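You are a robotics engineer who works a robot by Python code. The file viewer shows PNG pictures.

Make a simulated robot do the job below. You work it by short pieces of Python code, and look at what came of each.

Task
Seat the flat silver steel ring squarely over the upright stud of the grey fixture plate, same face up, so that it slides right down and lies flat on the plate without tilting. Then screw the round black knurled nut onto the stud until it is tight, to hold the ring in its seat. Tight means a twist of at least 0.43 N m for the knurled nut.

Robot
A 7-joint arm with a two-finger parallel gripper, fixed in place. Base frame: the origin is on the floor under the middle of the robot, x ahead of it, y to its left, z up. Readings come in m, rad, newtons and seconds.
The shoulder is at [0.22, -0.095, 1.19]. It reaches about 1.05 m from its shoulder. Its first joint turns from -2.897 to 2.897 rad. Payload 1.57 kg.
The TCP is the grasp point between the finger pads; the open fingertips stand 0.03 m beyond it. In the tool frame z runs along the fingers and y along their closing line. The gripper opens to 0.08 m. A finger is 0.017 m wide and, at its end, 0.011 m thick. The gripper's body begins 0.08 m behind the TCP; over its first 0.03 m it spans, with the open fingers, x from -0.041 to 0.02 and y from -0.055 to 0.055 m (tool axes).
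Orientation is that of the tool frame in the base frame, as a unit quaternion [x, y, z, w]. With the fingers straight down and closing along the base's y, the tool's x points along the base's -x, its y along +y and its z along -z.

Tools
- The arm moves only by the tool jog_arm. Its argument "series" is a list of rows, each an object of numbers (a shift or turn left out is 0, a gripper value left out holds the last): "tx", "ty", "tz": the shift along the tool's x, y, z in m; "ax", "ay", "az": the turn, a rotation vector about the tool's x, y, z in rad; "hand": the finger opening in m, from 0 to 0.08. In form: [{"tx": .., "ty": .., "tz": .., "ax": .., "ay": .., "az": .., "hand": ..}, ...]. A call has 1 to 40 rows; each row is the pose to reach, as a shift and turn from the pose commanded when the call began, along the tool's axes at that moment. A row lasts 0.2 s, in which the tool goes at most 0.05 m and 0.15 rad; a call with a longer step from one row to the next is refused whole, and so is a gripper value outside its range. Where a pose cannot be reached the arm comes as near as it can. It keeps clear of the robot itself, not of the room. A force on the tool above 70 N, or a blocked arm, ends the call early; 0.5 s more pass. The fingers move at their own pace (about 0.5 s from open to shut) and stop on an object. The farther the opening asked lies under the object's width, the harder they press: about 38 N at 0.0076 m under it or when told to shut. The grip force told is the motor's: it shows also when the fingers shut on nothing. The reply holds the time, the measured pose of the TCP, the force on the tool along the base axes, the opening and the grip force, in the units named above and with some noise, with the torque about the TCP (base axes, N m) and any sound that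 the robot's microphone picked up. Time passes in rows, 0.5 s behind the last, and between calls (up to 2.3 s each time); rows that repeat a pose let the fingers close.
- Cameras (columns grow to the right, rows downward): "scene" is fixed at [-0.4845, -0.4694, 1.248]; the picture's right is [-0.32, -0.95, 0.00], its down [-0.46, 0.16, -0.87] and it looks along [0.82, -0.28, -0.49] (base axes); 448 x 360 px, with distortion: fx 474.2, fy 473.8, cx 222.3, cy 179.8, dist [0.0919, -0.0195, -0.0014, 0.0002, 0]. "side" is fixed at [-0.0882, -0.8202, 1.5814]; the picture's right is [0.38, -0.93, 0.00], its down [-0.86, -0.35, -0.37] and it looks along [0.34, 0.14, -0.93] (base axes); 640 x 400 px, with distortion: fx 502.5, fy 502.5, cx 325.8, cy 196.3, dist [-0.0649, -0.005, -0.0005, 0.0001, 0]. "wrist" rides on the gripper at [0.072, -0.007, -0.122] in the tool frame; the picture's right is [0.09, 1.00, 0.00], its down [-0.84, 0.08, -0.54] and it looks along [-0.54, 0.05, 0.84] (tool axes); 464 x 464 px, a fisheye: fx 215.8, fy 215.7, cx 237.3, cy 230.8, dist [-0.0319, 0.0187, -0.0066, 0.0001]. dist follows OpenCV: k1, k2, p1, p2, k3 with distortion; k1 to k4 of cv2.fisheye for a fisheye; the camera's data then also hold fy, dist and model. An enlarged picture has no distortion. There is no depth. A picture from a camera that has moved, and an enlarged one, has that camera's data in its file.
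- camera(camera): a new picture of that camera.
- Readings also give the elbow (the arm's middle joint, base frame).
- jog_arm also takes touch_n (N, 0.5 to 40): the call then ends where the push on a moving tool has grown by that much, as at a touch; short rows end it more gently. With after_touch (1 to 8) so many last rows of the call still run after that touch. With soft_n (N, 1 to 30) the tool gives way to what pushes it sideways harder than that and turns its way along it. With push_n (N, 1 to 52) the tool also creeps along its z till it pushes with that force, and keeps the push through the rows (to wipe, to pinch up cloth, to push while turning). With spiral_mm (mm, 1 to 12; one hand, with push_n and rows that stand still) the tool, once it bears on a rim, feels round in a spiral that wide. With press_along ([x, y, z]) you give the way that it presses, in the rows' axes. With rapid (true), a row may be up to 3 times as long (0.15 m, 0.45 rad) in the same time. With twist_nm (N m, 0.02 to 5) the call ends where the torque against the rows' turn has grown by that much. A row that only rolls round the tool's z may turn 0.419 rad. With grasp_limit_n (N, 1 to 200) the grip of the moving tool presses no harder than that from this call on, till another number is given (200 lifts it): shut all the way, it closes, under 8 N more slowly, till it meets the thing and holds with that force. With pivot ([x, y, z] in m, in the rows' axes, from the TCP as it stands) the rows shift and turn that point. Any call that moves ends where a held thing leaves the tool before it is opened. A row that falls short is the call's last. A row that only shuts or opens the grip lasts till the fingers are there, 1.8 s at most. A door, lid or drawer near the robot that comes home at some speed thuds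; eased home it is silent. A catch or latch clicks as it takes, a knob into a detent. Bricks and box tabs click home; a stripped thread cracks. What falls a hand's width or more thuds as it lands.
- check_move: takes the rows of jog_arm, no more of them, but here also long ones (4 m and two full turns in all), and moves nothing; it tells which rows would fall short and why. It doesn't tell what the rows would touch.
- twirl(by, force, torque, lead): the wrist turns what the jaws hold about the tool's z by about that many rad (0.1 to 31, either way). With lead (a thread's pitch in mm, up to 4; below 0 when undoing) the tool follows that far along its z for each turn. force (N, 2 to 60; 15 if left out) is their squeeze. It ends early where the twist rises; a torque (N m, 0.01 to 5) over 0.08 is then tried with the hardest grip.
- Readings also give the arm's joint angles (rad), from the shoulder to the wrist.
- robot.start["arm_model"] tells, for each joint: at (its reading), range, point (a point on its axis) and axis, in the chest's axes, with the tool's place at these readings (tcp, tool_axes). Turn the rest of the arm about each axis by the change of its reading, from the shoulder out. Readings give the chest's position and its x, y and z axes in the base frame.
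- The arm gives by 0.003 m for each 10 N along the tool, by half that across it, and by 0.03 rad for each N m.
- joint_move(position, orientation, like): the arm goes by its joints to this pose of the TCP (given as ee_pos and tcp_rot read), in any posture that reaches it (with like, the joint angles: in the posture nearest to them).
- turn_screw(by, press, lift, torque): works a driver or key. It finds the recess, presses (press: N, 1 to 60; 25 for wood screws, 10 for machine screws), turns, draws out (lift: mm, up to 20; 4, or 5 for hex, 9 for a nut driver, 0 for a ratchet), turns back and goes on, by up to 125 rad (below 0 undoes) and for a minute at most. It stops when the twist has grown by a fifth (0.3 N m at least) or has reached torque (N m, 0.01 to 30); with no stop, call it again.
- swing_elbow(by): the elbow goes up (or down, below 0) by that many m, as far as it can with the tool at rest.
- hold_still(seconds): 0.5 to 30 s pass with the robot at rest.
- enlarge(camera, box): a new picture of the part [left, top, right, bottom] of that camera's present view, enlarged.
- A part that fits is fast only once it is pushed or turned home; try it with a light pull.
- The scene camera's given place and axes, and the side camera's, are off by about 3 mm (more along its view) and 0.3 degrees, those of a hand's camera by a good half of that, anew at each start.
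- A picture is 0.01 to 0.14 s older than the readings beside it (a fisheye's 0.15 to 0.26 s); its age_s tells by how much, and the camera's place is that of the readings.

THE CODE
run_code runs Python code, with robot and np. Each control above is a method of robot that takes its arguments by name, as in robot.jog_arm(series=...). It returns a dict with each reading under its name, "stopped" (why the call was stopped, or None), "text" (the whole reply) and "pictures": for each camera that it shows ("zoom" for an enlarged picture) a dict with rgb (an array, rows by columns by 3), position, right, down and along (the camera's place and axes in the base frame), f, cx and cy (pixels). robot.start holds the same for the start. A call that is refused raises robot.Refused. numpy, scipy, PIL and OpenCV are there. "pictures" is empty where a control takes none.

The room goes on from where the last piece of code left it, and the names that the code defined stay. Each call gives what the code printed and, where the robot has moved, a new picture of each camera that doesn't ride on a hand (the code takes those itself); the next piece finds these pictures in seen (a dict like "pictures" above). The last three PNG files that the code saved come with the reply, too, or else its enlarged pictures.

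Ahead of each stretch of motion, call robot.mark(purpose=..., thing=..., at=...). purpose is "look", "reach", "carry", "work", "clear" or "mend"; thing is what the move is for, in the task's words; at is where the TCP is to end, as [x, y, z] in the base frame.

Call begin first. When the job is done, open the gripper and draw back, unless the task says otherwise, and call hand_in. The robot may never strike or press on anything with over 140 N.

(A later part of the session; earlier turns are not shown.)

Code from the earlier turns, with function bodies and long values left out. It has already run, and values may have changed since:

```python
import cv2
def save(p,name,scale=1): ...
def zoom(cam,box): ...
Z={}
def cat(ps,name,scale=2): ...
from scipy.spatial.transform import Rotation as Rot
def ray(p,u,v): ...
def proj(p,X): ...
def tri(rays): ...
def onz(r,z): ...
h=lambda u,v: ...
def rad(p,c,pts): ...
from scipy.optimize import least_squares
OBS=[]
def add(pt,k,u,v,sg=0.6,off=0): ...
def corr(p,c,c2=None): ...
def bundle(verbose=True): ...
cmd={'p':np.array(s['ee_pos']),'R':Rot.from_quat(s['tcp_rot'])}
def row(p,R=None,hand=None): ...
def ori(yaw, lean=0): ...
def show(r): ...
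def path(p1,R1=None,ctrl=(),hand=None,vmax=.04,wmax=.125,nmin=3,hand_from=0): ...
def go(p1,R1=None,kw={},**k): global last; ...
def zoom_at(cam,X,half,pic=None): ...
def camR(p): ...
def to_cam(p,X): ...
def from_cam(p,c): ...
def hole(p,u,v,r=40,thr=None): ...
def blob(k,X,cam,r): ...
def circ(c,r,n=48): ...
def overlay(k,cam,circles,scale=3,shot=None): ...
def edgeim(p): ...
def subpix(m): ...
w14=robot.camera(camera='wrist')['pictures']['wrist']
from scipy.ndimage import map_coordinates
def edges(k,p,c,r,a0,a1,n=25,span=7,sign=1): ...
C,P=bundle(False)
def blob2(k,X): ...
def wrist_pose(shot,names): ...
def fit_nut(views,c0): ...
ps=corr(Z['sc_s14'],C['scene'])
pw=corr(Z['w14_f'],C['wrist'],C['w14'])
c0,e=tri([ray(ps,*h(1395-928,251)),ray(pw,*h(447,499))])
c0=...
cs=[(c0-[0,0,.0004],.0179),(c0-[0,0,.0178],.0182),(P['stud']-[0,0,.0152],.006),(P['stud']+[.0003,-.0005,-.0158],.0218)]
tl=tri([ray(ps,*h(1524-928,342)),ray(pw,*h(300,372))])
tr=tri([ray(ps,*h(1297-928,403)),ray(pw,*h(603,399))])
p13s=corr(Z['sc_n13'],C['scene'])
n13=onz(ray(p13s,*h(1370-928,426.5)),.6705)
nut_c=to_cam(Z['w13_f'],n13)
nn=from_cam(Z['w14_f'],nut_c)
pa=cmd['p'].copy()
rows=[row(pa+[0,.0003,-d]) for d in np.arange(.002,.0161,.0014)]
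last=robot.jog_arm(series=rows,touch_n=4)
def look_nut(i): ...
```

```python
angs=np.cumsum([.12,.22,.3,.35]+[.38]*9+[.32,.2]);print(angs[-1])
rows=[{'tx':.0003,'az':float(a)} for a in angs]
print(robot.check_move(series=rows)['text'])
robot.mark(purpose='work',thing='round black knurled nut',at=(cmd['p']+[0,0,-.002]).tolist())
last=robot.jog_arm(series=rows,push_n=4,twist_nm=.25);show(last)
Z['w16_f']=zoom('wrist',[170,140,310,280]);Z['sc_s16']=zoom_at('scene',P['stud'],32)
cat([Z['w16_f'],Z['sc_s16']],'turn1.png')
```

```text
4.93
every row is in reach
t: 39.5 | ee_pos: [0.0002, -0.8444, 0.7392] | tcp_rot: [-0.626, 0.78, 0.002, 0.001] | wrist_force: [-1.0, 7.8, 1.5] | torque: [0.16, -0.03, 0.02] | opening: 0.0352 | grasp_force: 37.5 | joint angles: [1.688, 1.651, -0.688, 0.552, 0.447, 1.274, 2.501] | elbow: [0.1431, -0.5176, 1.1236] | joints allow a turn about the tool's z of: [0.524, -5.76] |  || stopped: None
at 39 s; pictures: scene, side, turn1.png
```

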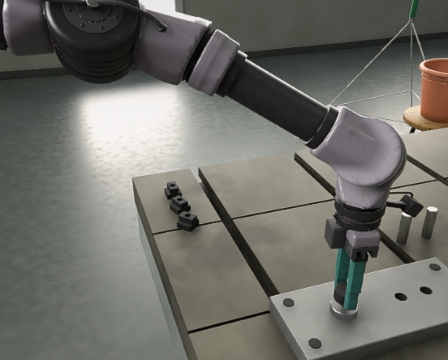

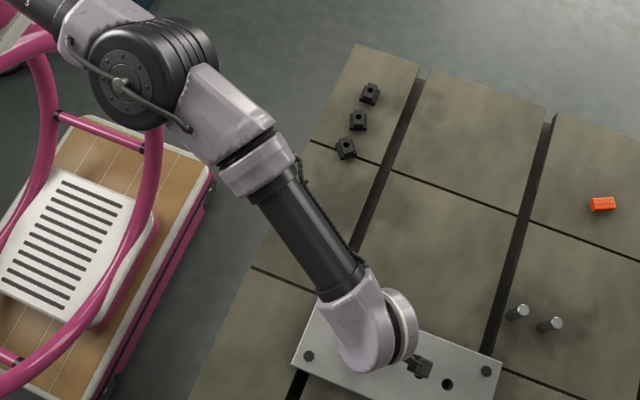

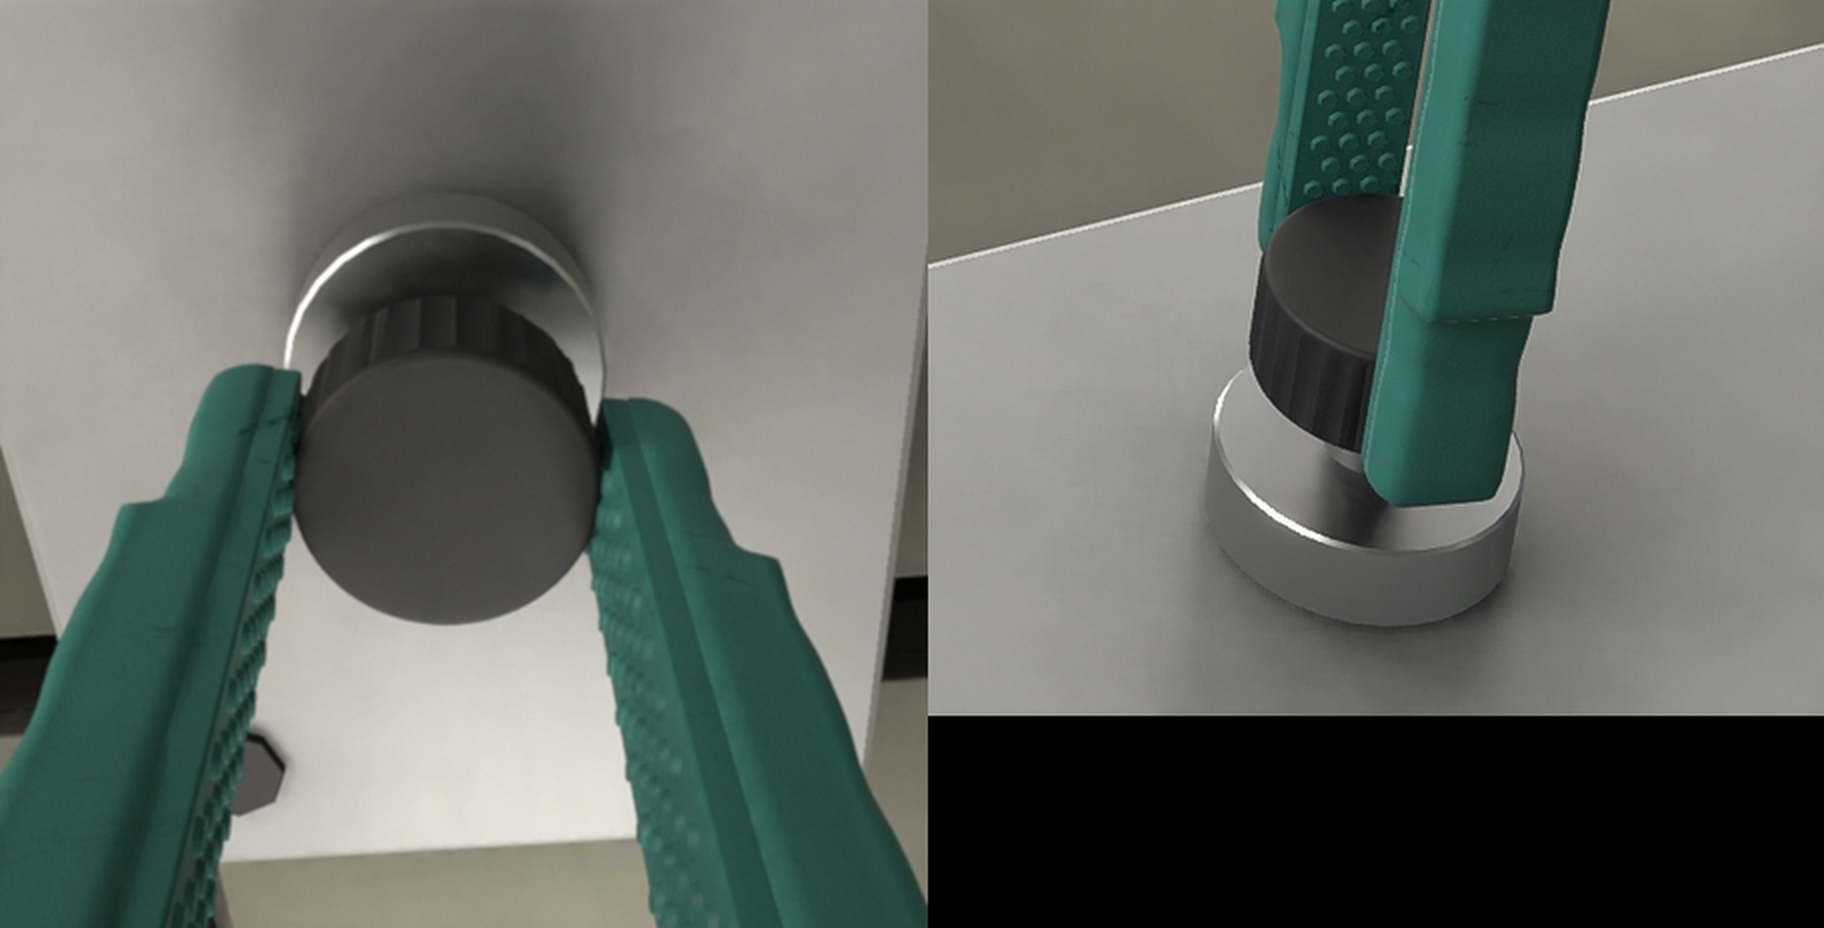

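```python
def nut_z(k,z0,arc=(-25,15)):
    p=corr(Z[k],C['scene']);c=np.r_[P['stud'][:2],z0]
    for _ in range(2):
        E=edges(k,p,c-[0,0,.0004],.0179,*arc,span=5)
        so=least_squares(lambda z:[1e4*(np.linalg.norm(onz(ray(p,*q),z[0]-.0004)[:2]-c[:2])-.0179) for q in E],[c[2]],loss='cauchy',x_scale=.001)
        c[2]=so.x[0]
    return c[2]
def nut_zb(k,z0,arc=(75,125)):
    p=corr(Z[k],C['scene']);c=np.r_[P['stud'][:2],z0]
    for _ in range(2):
        E=edges(k,p,c-[0,0,.0178],.0182,*arc,span=5)
        so=least_squares(lambda z:[1e4*(np.linalg.norm(onz(ray(p,*q),z[0]-.0178)[:2]-c[:2])-.0182) for q in E],[c[2]],loss='cauchy',x_scale=.001)
        c[2]=so.x[0]
    return c[2]
z15=nut_zb('sc_s15',.730,(110,135));z16=nut_zb('sc_s16',.7285,(110,135));print(z15,z16,'pitch',(z15-z16)/4.93*2*np.pi)
robot.mark(purpose='work',thing='round black knurled nut',at=[.0005,-.8444,.7325])
last=robot.twirl(by=24,force=20,lead=1.75);show(last)
Z['w17_f']=zoom('wrist',[170,140,310,280]);Z['sc_s17']=zoom_at('scene',P['stud'],32)
cat([Z['w17_f'],Z['sc_s17']],'turn2.png')
```

```text
0.7304470820996016 0.7290625635146936 pitch 0.0017645409391909622
t: 100.3 | ee_pos: [0.0012, -0.8442, 0.7325] | tcp_rot: [0.943, -0.332, -0.003, 0.001] | wrist_force: [0.3, 0.1, 0.2] | mean force: [0.38, 0.25, -0.57] | torque: [-0.02, -0.02, -0.01] | opening: 0.0546 | grasp_force: 0.1 | joint angles: [1.724, 1.628, -0.504, 0.557, 0.262, 1.206, 1.463] | elbow: [0.131, -0.5199, 1.1268] |  || stopped: None
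  extra: fingers rolled: 23.998
strokes: 9
at 100 s; pictures: scene, side, turn2.png
```

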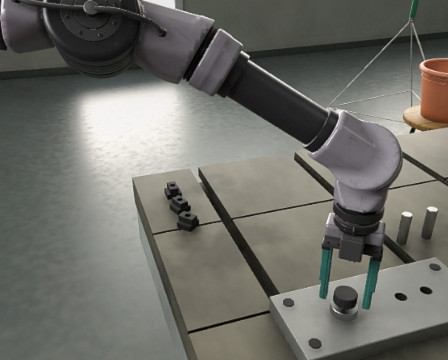

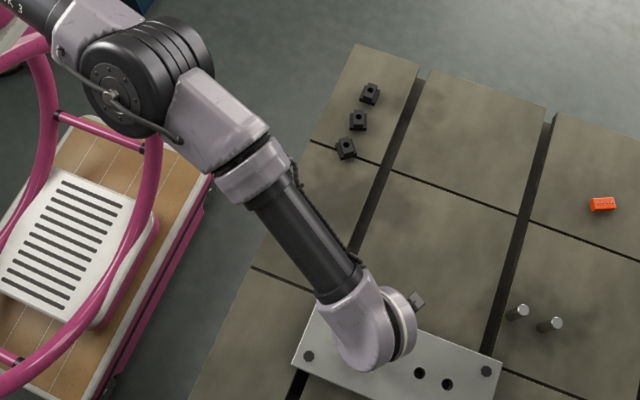

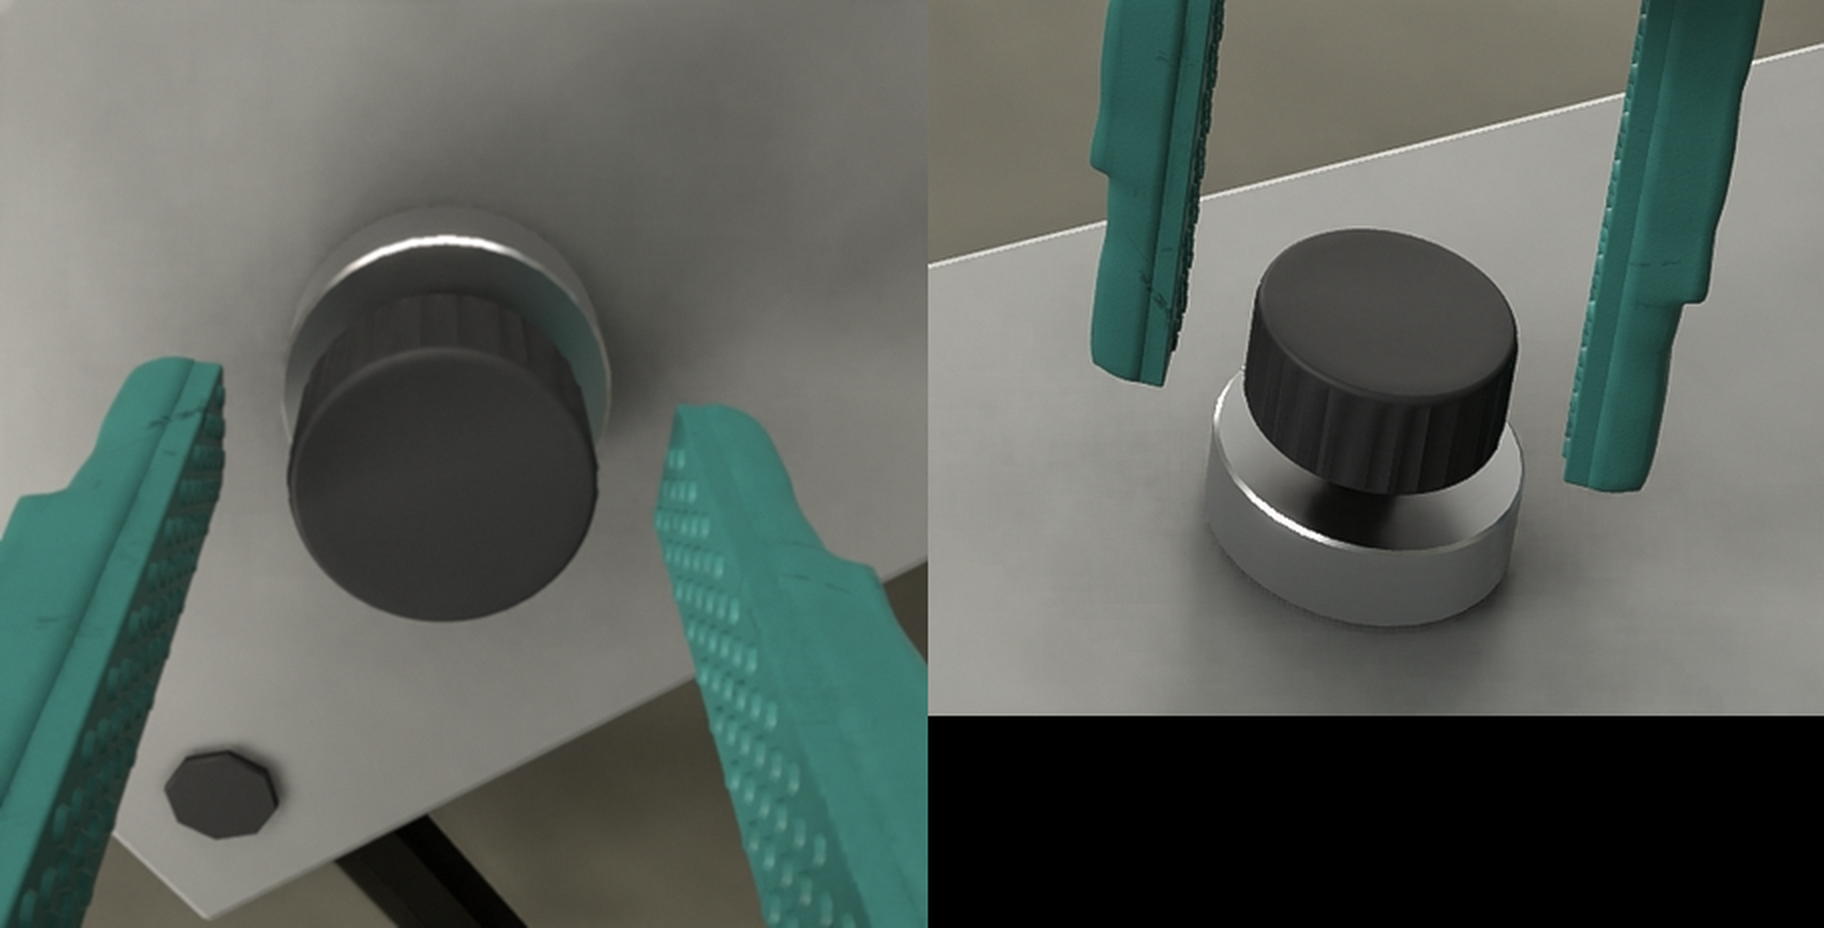

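```python
z17=nut_zb('sc_s17',.7224,(170,215));print(z17,nut_z('sc_s17',.7224),'rad to go',(z17-.7151)/.00175*2*np.pi)
robot.mark(purpose='work',thing='round black knurled nut',at=[.0005,-.8444,.7252])
last=robot.twirl(by=31,force=20,lead=1.75,torque=.6);show(last)
Z['w18_f']=zoom('wrist',[170,140,310,280]);Z['sc_s18']=zoom_at('scene',P['stud'],32)
cat([Z['w18_f'],Z['sc_s18']],'turn3.png')
print(nut_z('sc_s18',.7151))
```

```text
0.7224480378323904 0.7219162591930972 rad to go 26.38233334004314
t: 163.4 | ee_pos: [0.0005, -0.8452, 0.7259] | tcp_rot: [-0.578, 0.816, 0.006, 0.006] | wrist_force: [0.4, 0.2, 0.8] | mean force: [0.11, 0.29, -0.45] | torque: [0.04, 0.01, -0.02] | opening: 0.0548 | grasp_force: 0.1 | joint angles: [1.73, 1.707, -0.653, 0.424, 0.361, 1.323, 2.669] | elbow: [0.1265, -0.5135, 1.0983] |  || stopped: None
  extra: fingers rolled: 26.354
strokes: 9
0.7142514350560685
at 163 s; pictures: scene, side, turn3.png
```

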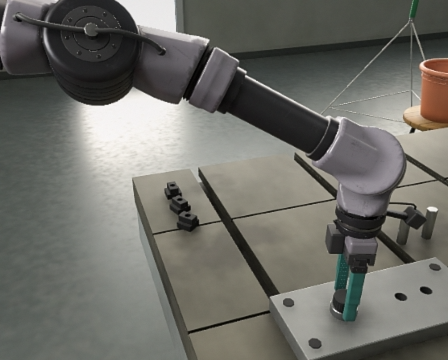

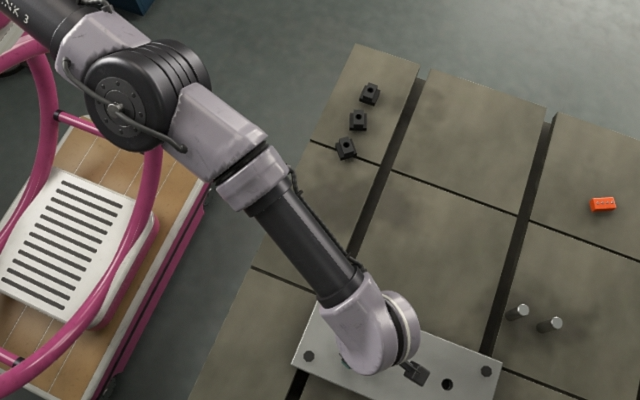

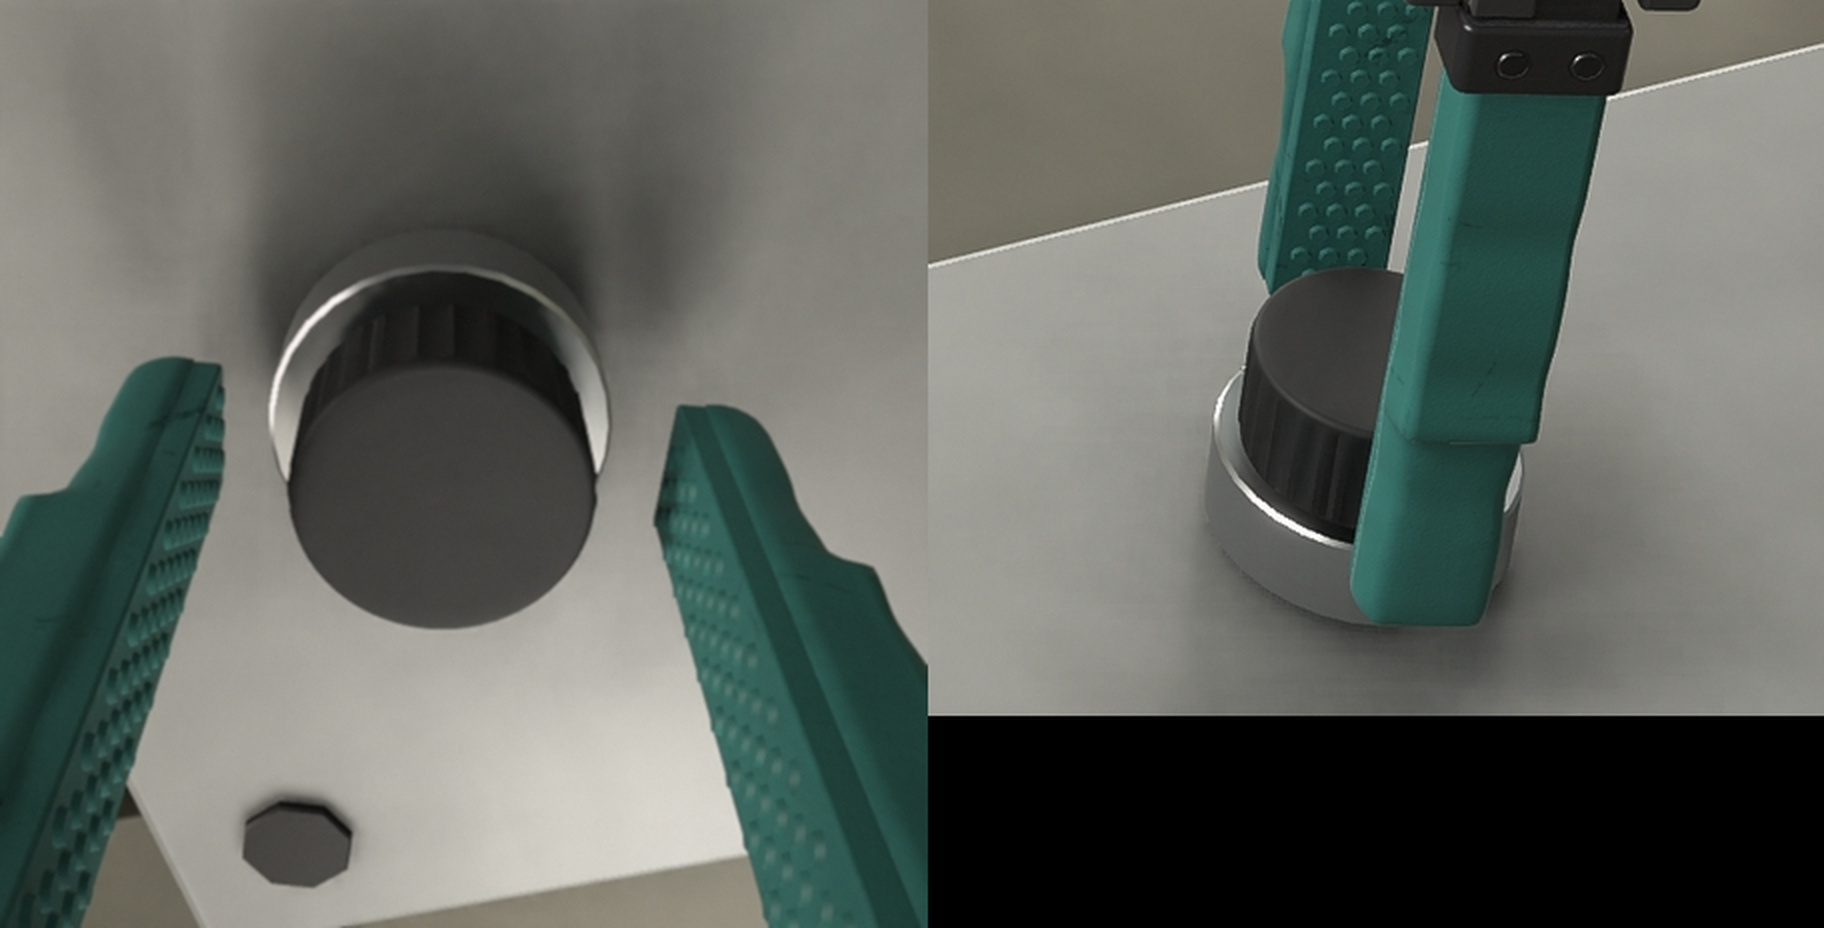

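```python
print(last['text']);print({k:v for k,v in last.items() if k not in('text','pictures')})
print(robot.check_move(series=[{'az':.1},{'az':.2},{'az':.3},{'az':.4},{'az':.5}])['text'])
```

```text
t: 163.4
ee_pos: [0.0005, -0.8452, 0.7259]
tcp_rot: [-0.578, 0.816, 0.006, 0.006]
wrist_force: [0.4, 0.2, 0.8]
mean force: [0.11, 0.29, -0.45]
torque: [0.04, 0.01, -0.02]
opening: 0.0548
grasp_force: 0.1
joint angles: [1.73, 1.707, -0.653, 0.424, 0.361, 1.323, 2.669]
elbow: [0.1265, -0.5135, 1.0983]
chest position: [0.2217, -0.0025, 1.1891]
chest axes: [[1.0, 0.0, -0.0005], [0.0, 1.0, 0.0023], [0.0005, -0.0023, 1.0]]
fingers rolled: 26.354
strokes: 9
{'stopped': None, 't': 163.4, 'ee_pos': [0.0005, -0.8452, 0.7259], 'tcp_rot': [-0.578, 0.816, 0.006, 0.006], 'wrist_force': [0.4, 0.2, 0.8], 'mean force': [0.11, 0.29, -0.45], 'torque': [0.04, 0.01, -0.02], 'opening': 0.0548, 'grasp_force': 0.1, 'joint angles': [1.73, 1.707, -0.653, 0.424, 0.361, 1.323, 2.669], 'elbow': [0.1265, -0.5135, 1.0983], 'chest position': [0.2217, -0.0025, 1.1891], 'chest axes': [[1.0, 0.0, -0.0005], [0.0, 1.0, 0.0023], [0.0005, -0.0023, 1.0]], 'fingers rolled': 26.354, 'strokes': 9}
every row is in reach
at 163 s; pictures: scene, side
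```

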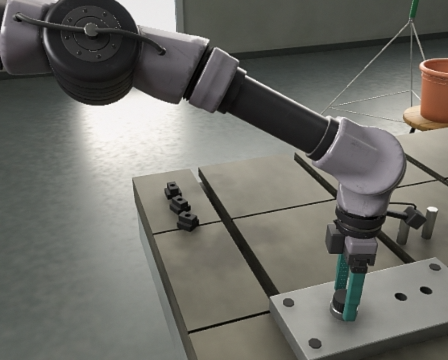

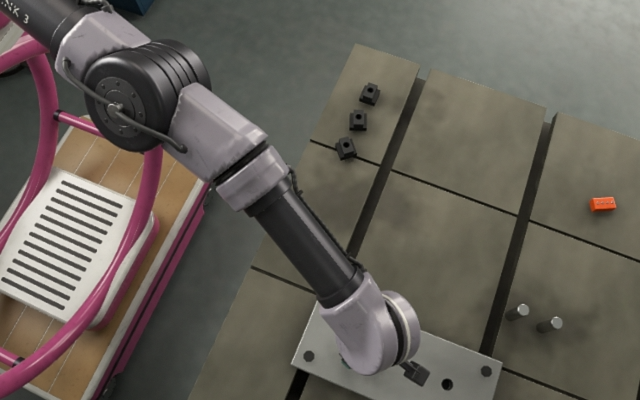

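```python
robot.mark(purpose='work',thing='round black knurled nut',at=[.0005,-.8446,.7255])
last=robot.twirl(by=3,force=20,lead=1.75,torque=.6);print(last['text'],last['stopped'])
Z['w19_f']=zoom('wrist',[170,140,310,280]);Z['sc_s19']=zoom_at('scene',P['stud'],32)
cat([Z['w19_f'],Z['sc_s19']],'turn4.png')
print(nut_z('sc_s19',.7146))
```

```text
t: 179.5
ee_pos: [-0.0015, -0.8459, 0.7273]
tcp_rot: [-0.637, 0.771, 0.004, 0.007]
wrist_force: [-0.1, 0.1, 0.7]
mean force: [1.51, 0.73, -0.02]
torque: [0.0, -0.01, 0.01]
opening: 0.0544
grasp_force: 0.0
joint angles: [1.737, 1.698, -0.614, 0.431, 0.326, 1.312, 2.525]
elbow: [0.1258, -0.5112, 1.1021]
chest position: [0.2216, -0.0025, 1.1891]
chest axes: [[1.0, 0.0, -0.0004], [0.0, 1.0, 0.0023], [0.0004, -0.0023, 1.0]]
fingers rolled: 3.002
strokes: 3 None
0.7141267634078706
at 180 s; pictures: scene, side, turn4.png
```

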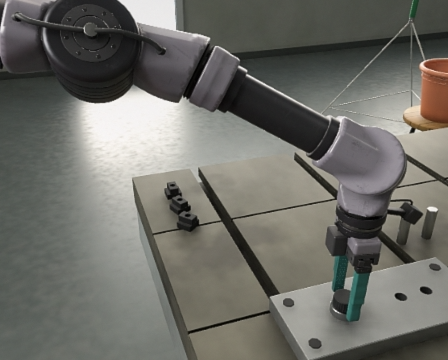

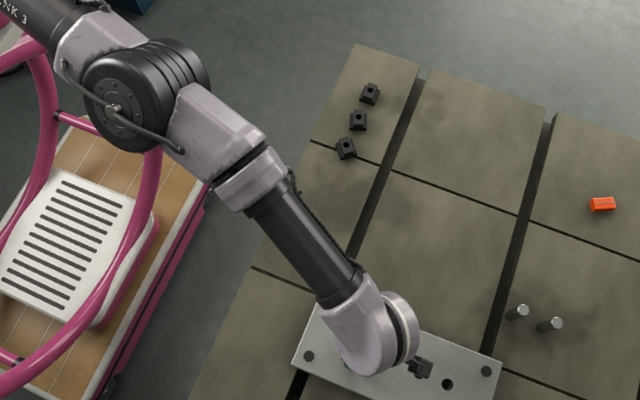

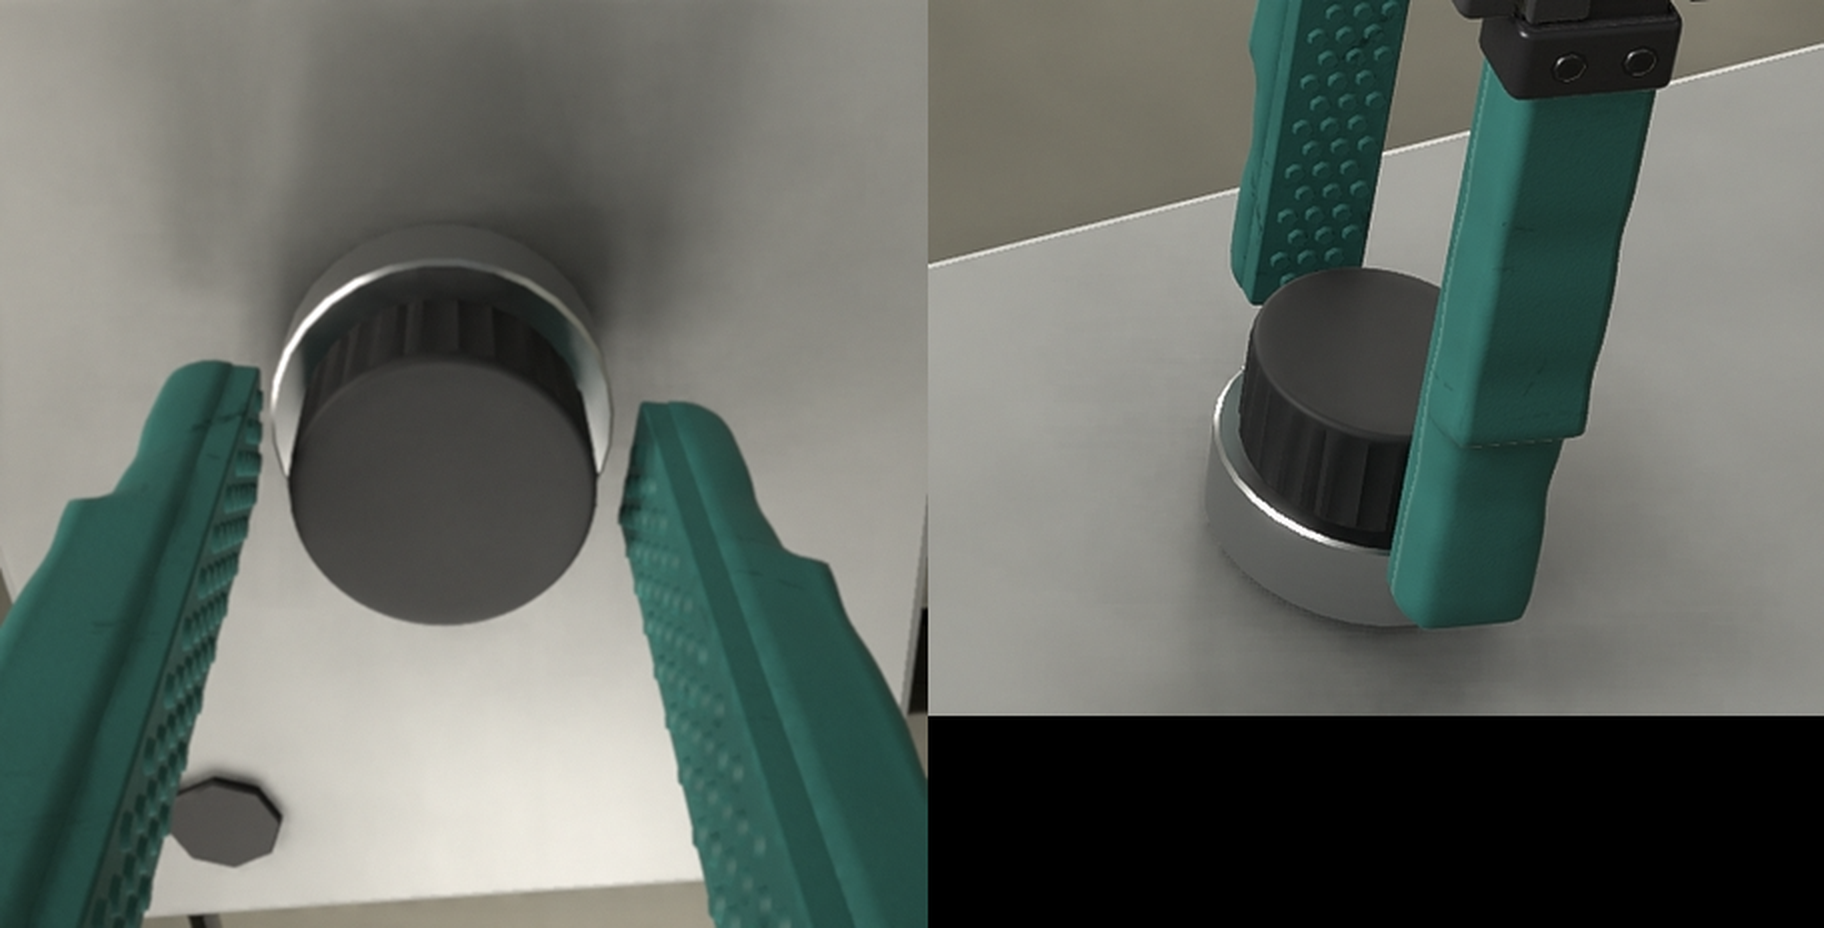

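```python
cmd['p']=np.array([-.0008,-.8456,.7265]);cmd['R']=Rot.from_quat(last['tcp_rot'])
print('tool z',cmd['R'].apply([0,0,1]),'nut by camera',from_cam(Z['w19_f'],nut_c)-P['stud'],from_cam(Z['w18_f'],nut_c)-P['stud'],from_cam(Z['w17_f'],nut_c)-P['stud'])
xa=cmd['R'].apply([1,0,0]);yaw=np.degrees(np.arctan2(-xa[1],-xa[0]));print(yaw)
Rt=ori(yaw+50,0);pt=np.array([.0004,-.8447,.7257])
robot.mark(purpose='work',thing='round black knurled nut',at=pt.tolist())
rows=path(pt,Rt,wmax=.145)+[row(pt,Rt,hand=0.),row(pt,Rt,hand=0.)]
last=robot.jog_arm(series=rows,grasp_limit_n=200);show(last)
cmd['p']=pt;cmd['R']=Rt
Z['w20_f']=zoom('wrist',[170,140,310,280]);Z['sc_s20']=zoom_at('scene',P['stud'],32)
cat([Z['w20_f'],Z['sc_s20']],'turn5.png')
```

```text
tool z [ 0.0057  0.0151 -0.9999] nut by camera [-0.0023  0.0006  0.005 ] [-0.0013  0.0007  0.0026] [-0.0017  0.001   0.0107]
79.1282687592065
t: 182.7 | ee_pos: [-0.001, -0.8441, 0.7261] | tcp_rot: [0.903, -0.429, -0.002, 0.002] | wrist_force: [-1.6, -1.9, 1.0] | mean force: [-0.81, -1.27, 0.81] | torque: [-0.06, 0.03, 0.04] | opening: 0.035 | grasp_force: 37.8 | joint angles: [1.738, 1.651, -0.485, 0.52, 0.234, 1.213, 1.686] | elbow: [0.1284, -0.5168, 1.1192] | joints allow a turn about the tool's z of: [1.396, -4.887] |  || stopped: None
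at 183 s; pictures: scene, side, turn5.png
```

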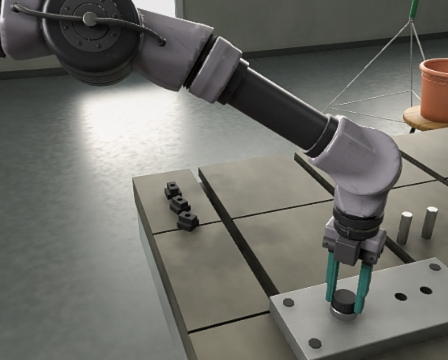

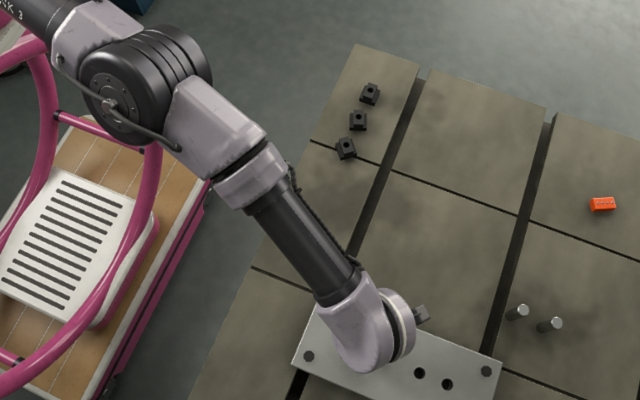

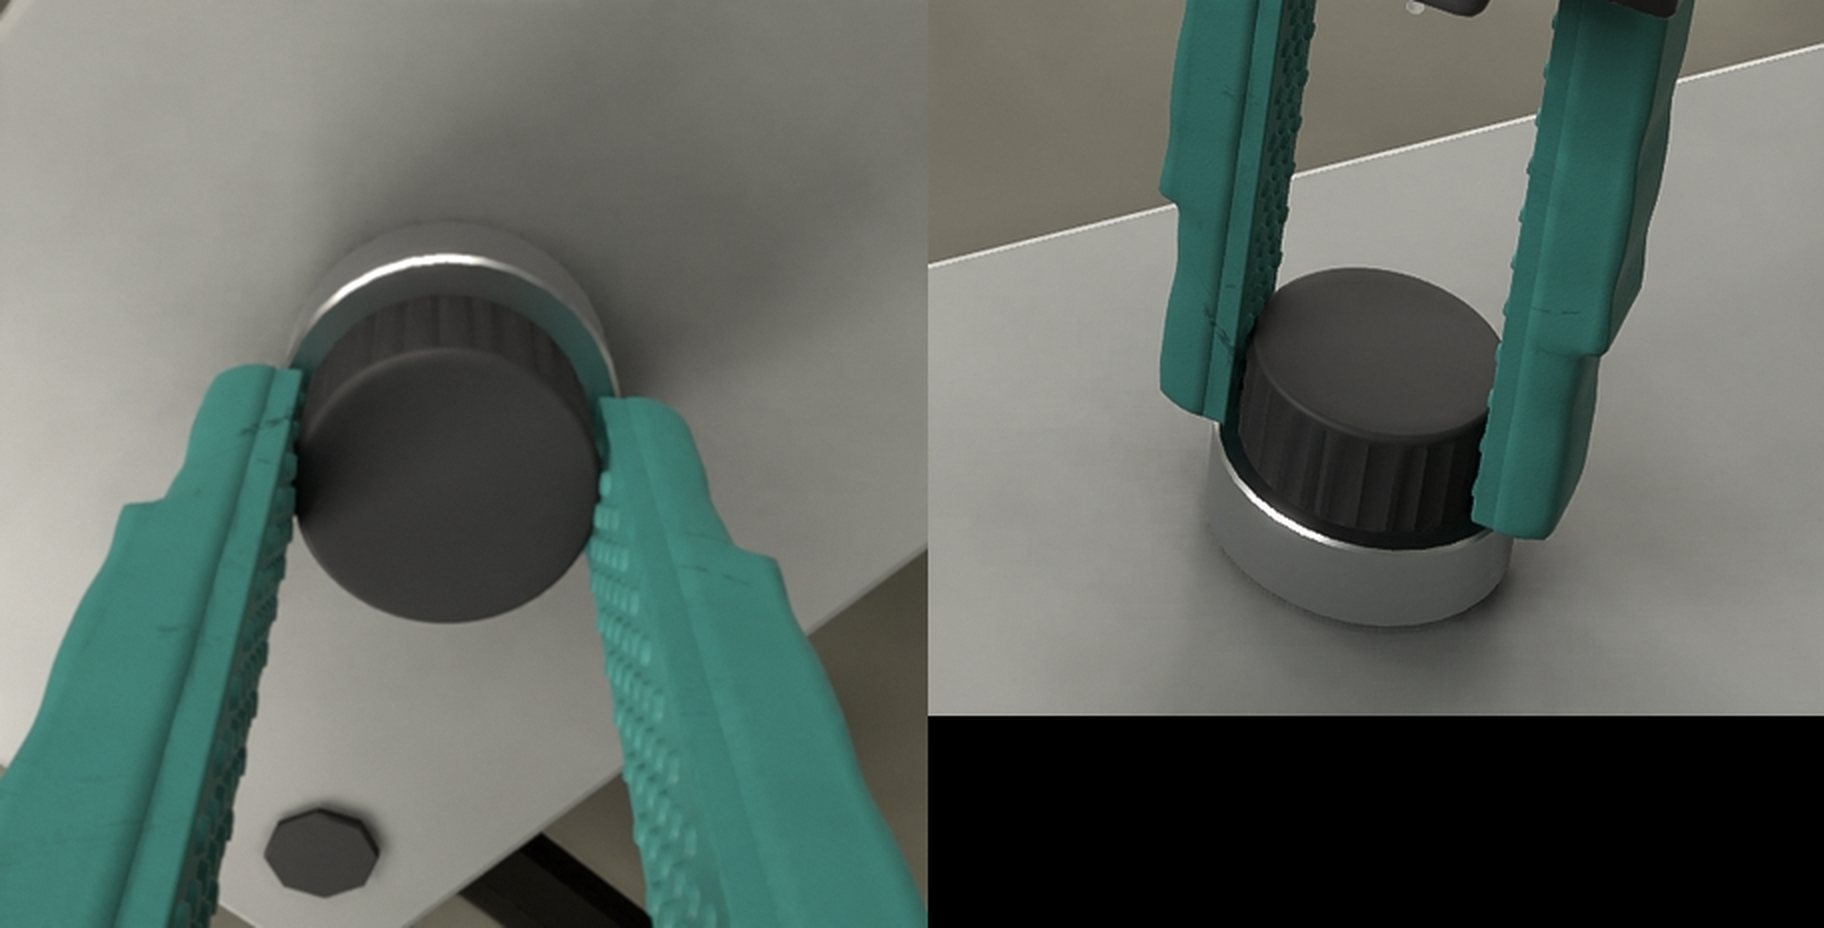

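```python
robot.mark(purpose='work',thing='round black knurled nut',at=pt.tolist())
rows=[{'az':float(a)} for a in np.arange(.025,.251,.025)]
last=robot.jog_arm(series=rows,twist_nm=.55);print(last['text'])
print('turned',(Rt.inv()*Rot.from_quat(last['tcp_rot'])).as_rotvec())
Z['w21_f']=zoom('wrist',[170,140,310,280]);Z['sc_s21']=zoom_at('scene',P['stud'],32)
def unroll(k):
    p=corr(Z[k],C['scene']);a=np.radians(np.arange(90,200,.125));zs=np.linspace(.713,.698,60)
    X=np.array([[P['stud'][0]+.018*np.cos(t),P['stud'][1]+.018*np.sin(t),z] for z in zs for t in a]);q=proj(p,X)
    return map_coordinates(Z[k]['rgb'].astype(float).mean(2),[q[:,1],q[:,0]],order=1).reshape(len(zs),-1)
save({'rgb':np.clip(np.vstack([unroll('sc_s%d'%i) for i in(18,19,20,21)])*4.5,0,255).astype(np.uint8)},'knurl.png',1.5)
cat([Z['w21_f'],Z['sc_s21']],'turn6.png')
```

```text
t: 184.9
ee_pos: [-0.0008, -0.8443, 0.7261]
tcp_rot: [0.885, -0.466, -0.003, -0.001]
wrist_force: [0.6, 0.0, -0.3]
torque: [-0.07, 0.01, 0.08]
opening: 0.035
grasp_force: 38.4
joint angles: [1.74, 1.662, -0.503, 0.496, 0.236, 1.237, 1.765]
elbow: [0.1301, -0.5146, 1.1138]
joints allow a turn about the tool's z of: [1.396, -5.061]
chest position: [0.2216, -0.0025, 1.1891]
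chest axes: [[1.0, 0.0001, -0.0004], [-0.0001, 1.0, 0.0023], [0.0004, -0.0023, 1.0]]
stopped in row 5: the torque grew by the amount asked; the commanded pose is now the measured one
turned [-0.0008 -0.0063  0.0814]
at 185 s; pictures: scene, side, knurl.png, turn6.png
```

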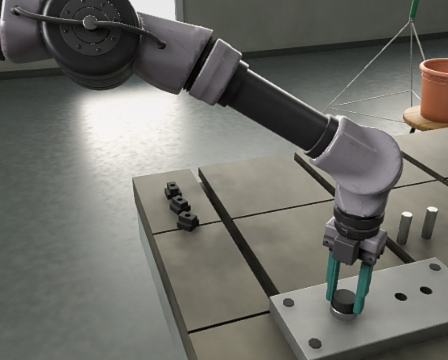

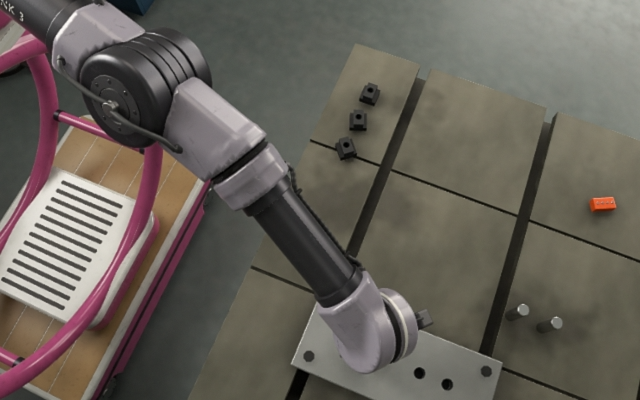

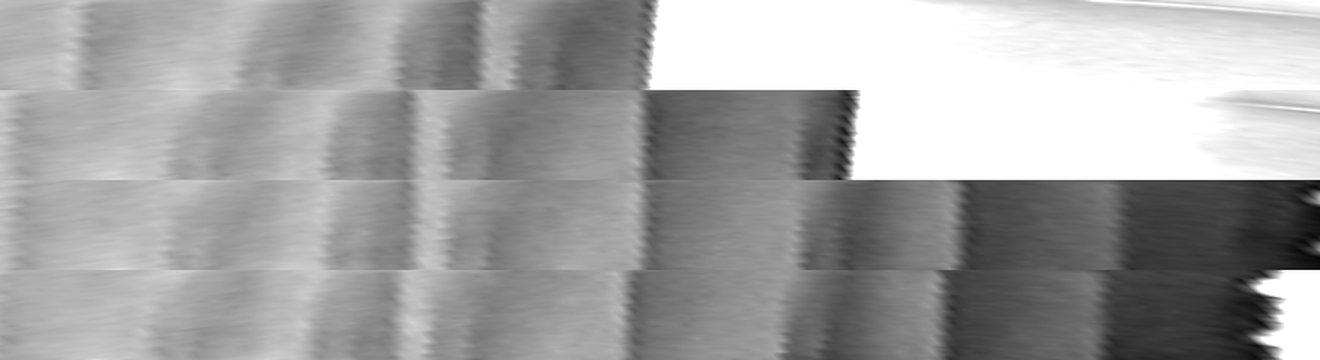

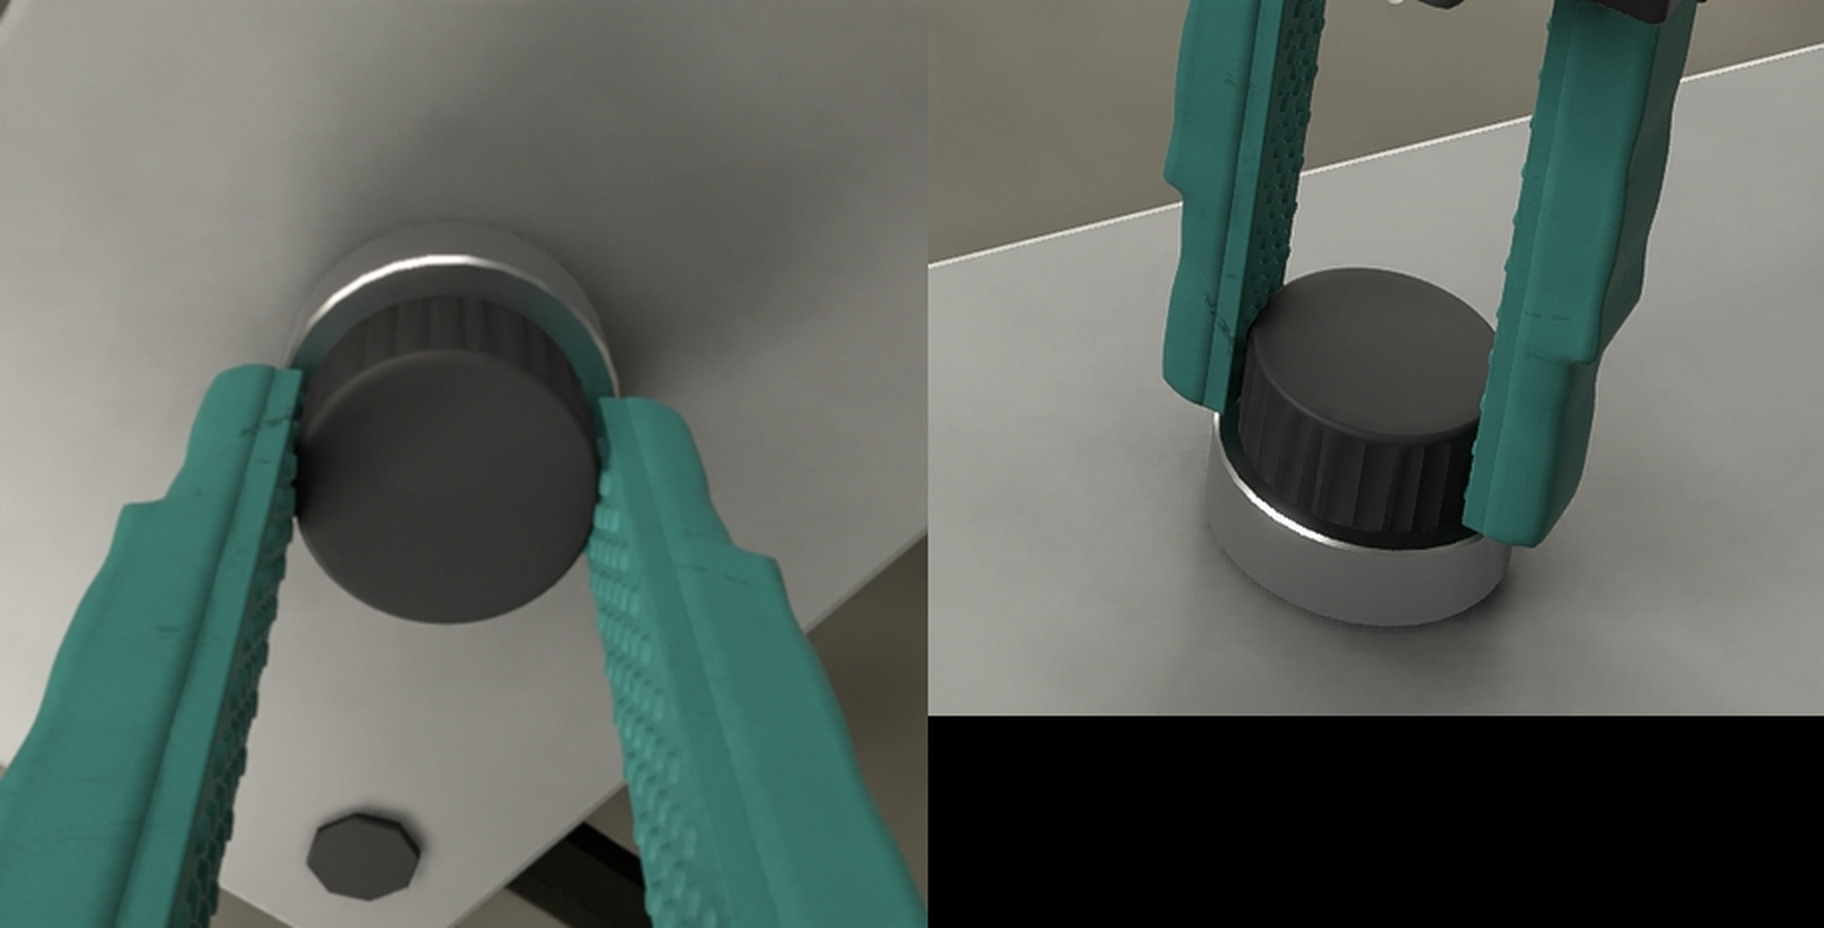

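```python
cmd['p']=np.array(last['ee_pos']);cmd['R']=Rot.from_quat(last['tcp_rot'])
out=cmd['p']+[.04,.08,.14]
robot.mark(purpose='clear',thing='round black knurled nut',at=out.tolist())
last=robot.jog_arm(series=[row(cmd['p'],hand=.07)]);show(last)
if last['opening']>.06:
    go(out,ctrl=[cmd['p']+[0,0,.09]],vmax=.035)
Z['sc_end']=zoom('scene',[314,275,374,335]);Z['sd_end']=zoom('side',[327,315,393,381])
print('nut top',nut_z('sc_end',.7146),'ring top',P['h1'][2]+.0143)
save(Z['sc_end'],'end1.png',2);save(Z['sd_end'],'end2.png',2)
save({'rgb':np.clip(np.vstack([unroll('sc_s21'),unroll('sc_end')])*4,0,255).astype(np.uint8)},'knurl.png',1.5)
```

```text
t: 185.8 | ee_pos: [-0.0005, -0.844, 0.7262] | tcp_rot: [0.885, -0.466, -0.004, -0.001] | wrist_force: [0.3, 0.1, -1.1] | mean force: [-0.19, -0.07, -0.34] | torque: [-0.04, 0.01, 0.04] | opening: 0.0698 | grasp_force: 0.1 | joint angles: [1.738, 1.662, -0.504, 0.497, 0.236, 1.237, 1.766] | elbow: [0.1301, -0.5146, 1.1138] | joints allow a turn about the tool's z of: [1.396, -5.061] |  || stopped: None
t: 188.4 | ee_pos: [0.0373, -0.764, 0.8678] | tcp_rot: [0.885, -0.466, -0.004, -0.001] | wrist_force: [0.0, 0.2, 0.5] | torque: [-0.03, -0.01, 0.01] | opening: 0.0698 | grasp_force: 0.0 | joint angles: [1.569, 1.154, -0.471, 1.314, 0.342, 0.953, 1.651] | elbow: [0.2038, -0.5082, 1.3313] | joints allow a turn about the tool's z of: [1.92, -5.411] |  || stopped: None
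  err mm [-1.9  0.3  1.7] rot (base) [0.0009 0.0018 0.    ]
nut top 0.7145835483510531 ring top 0.6969445013725346
at 188 s; pictures: scene, side, end1.png, end2.png, knurl.png
```

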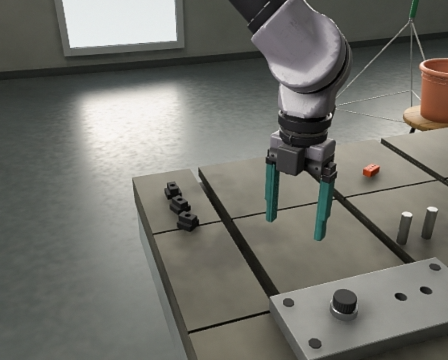

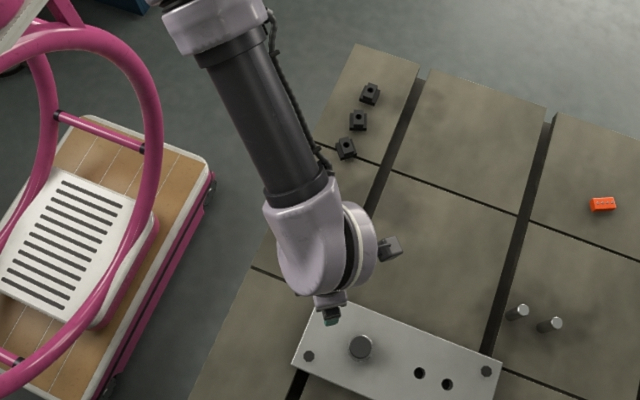

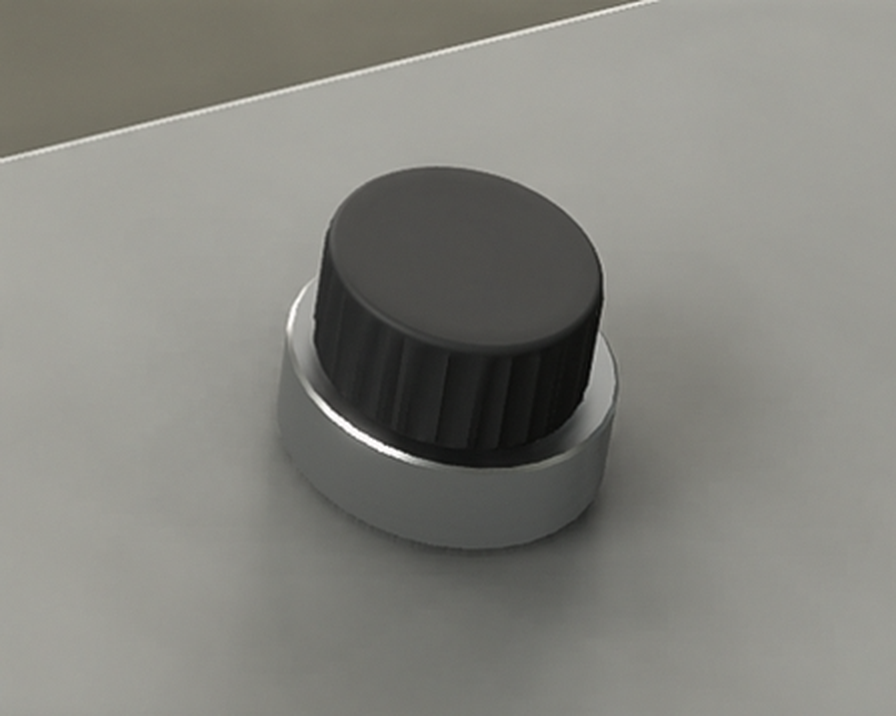

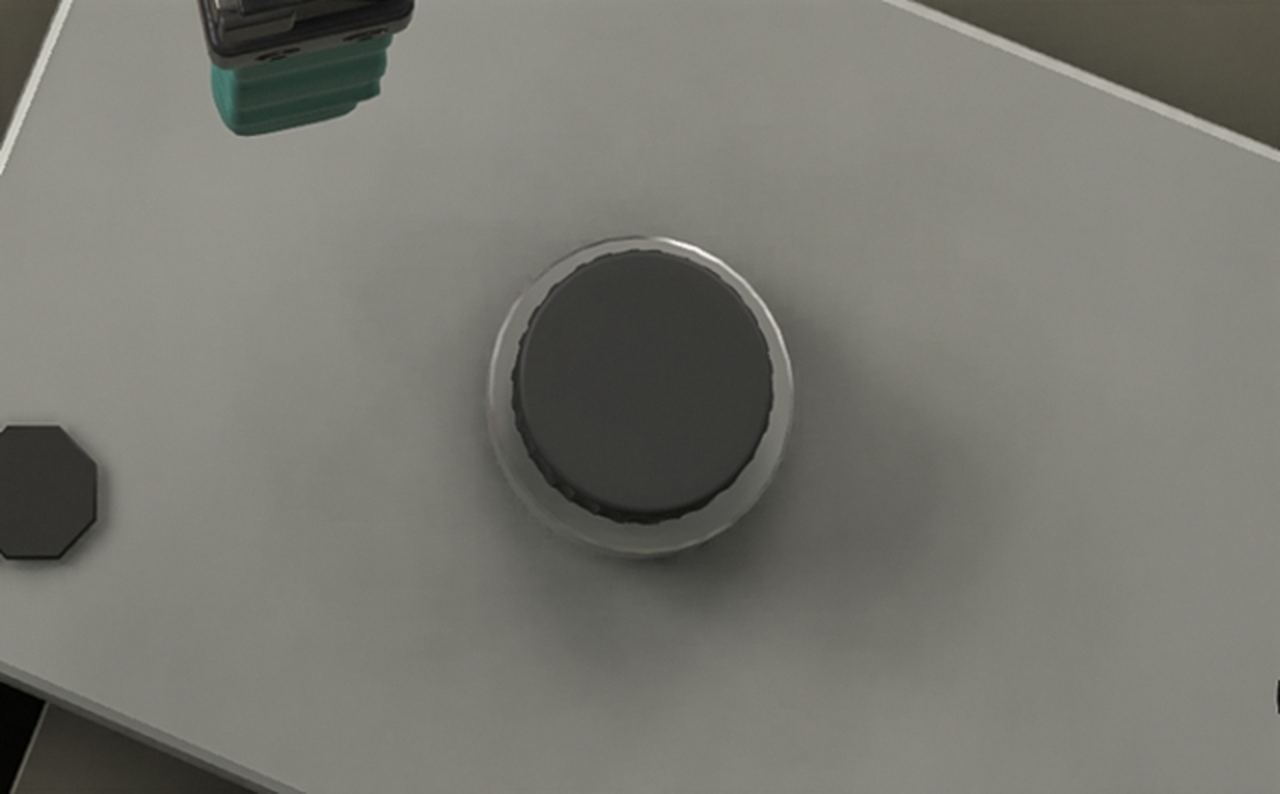

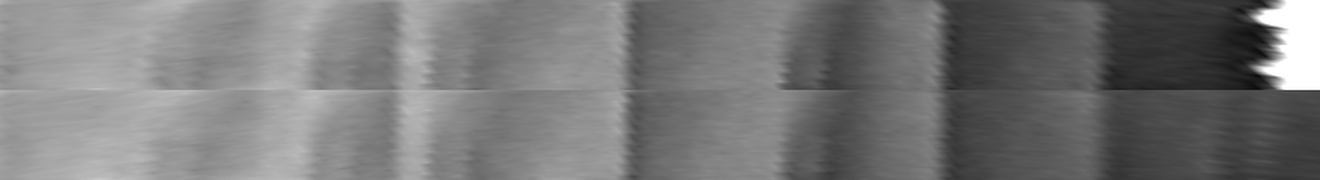

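Request:
hand_in()

```text
Handed in.
```

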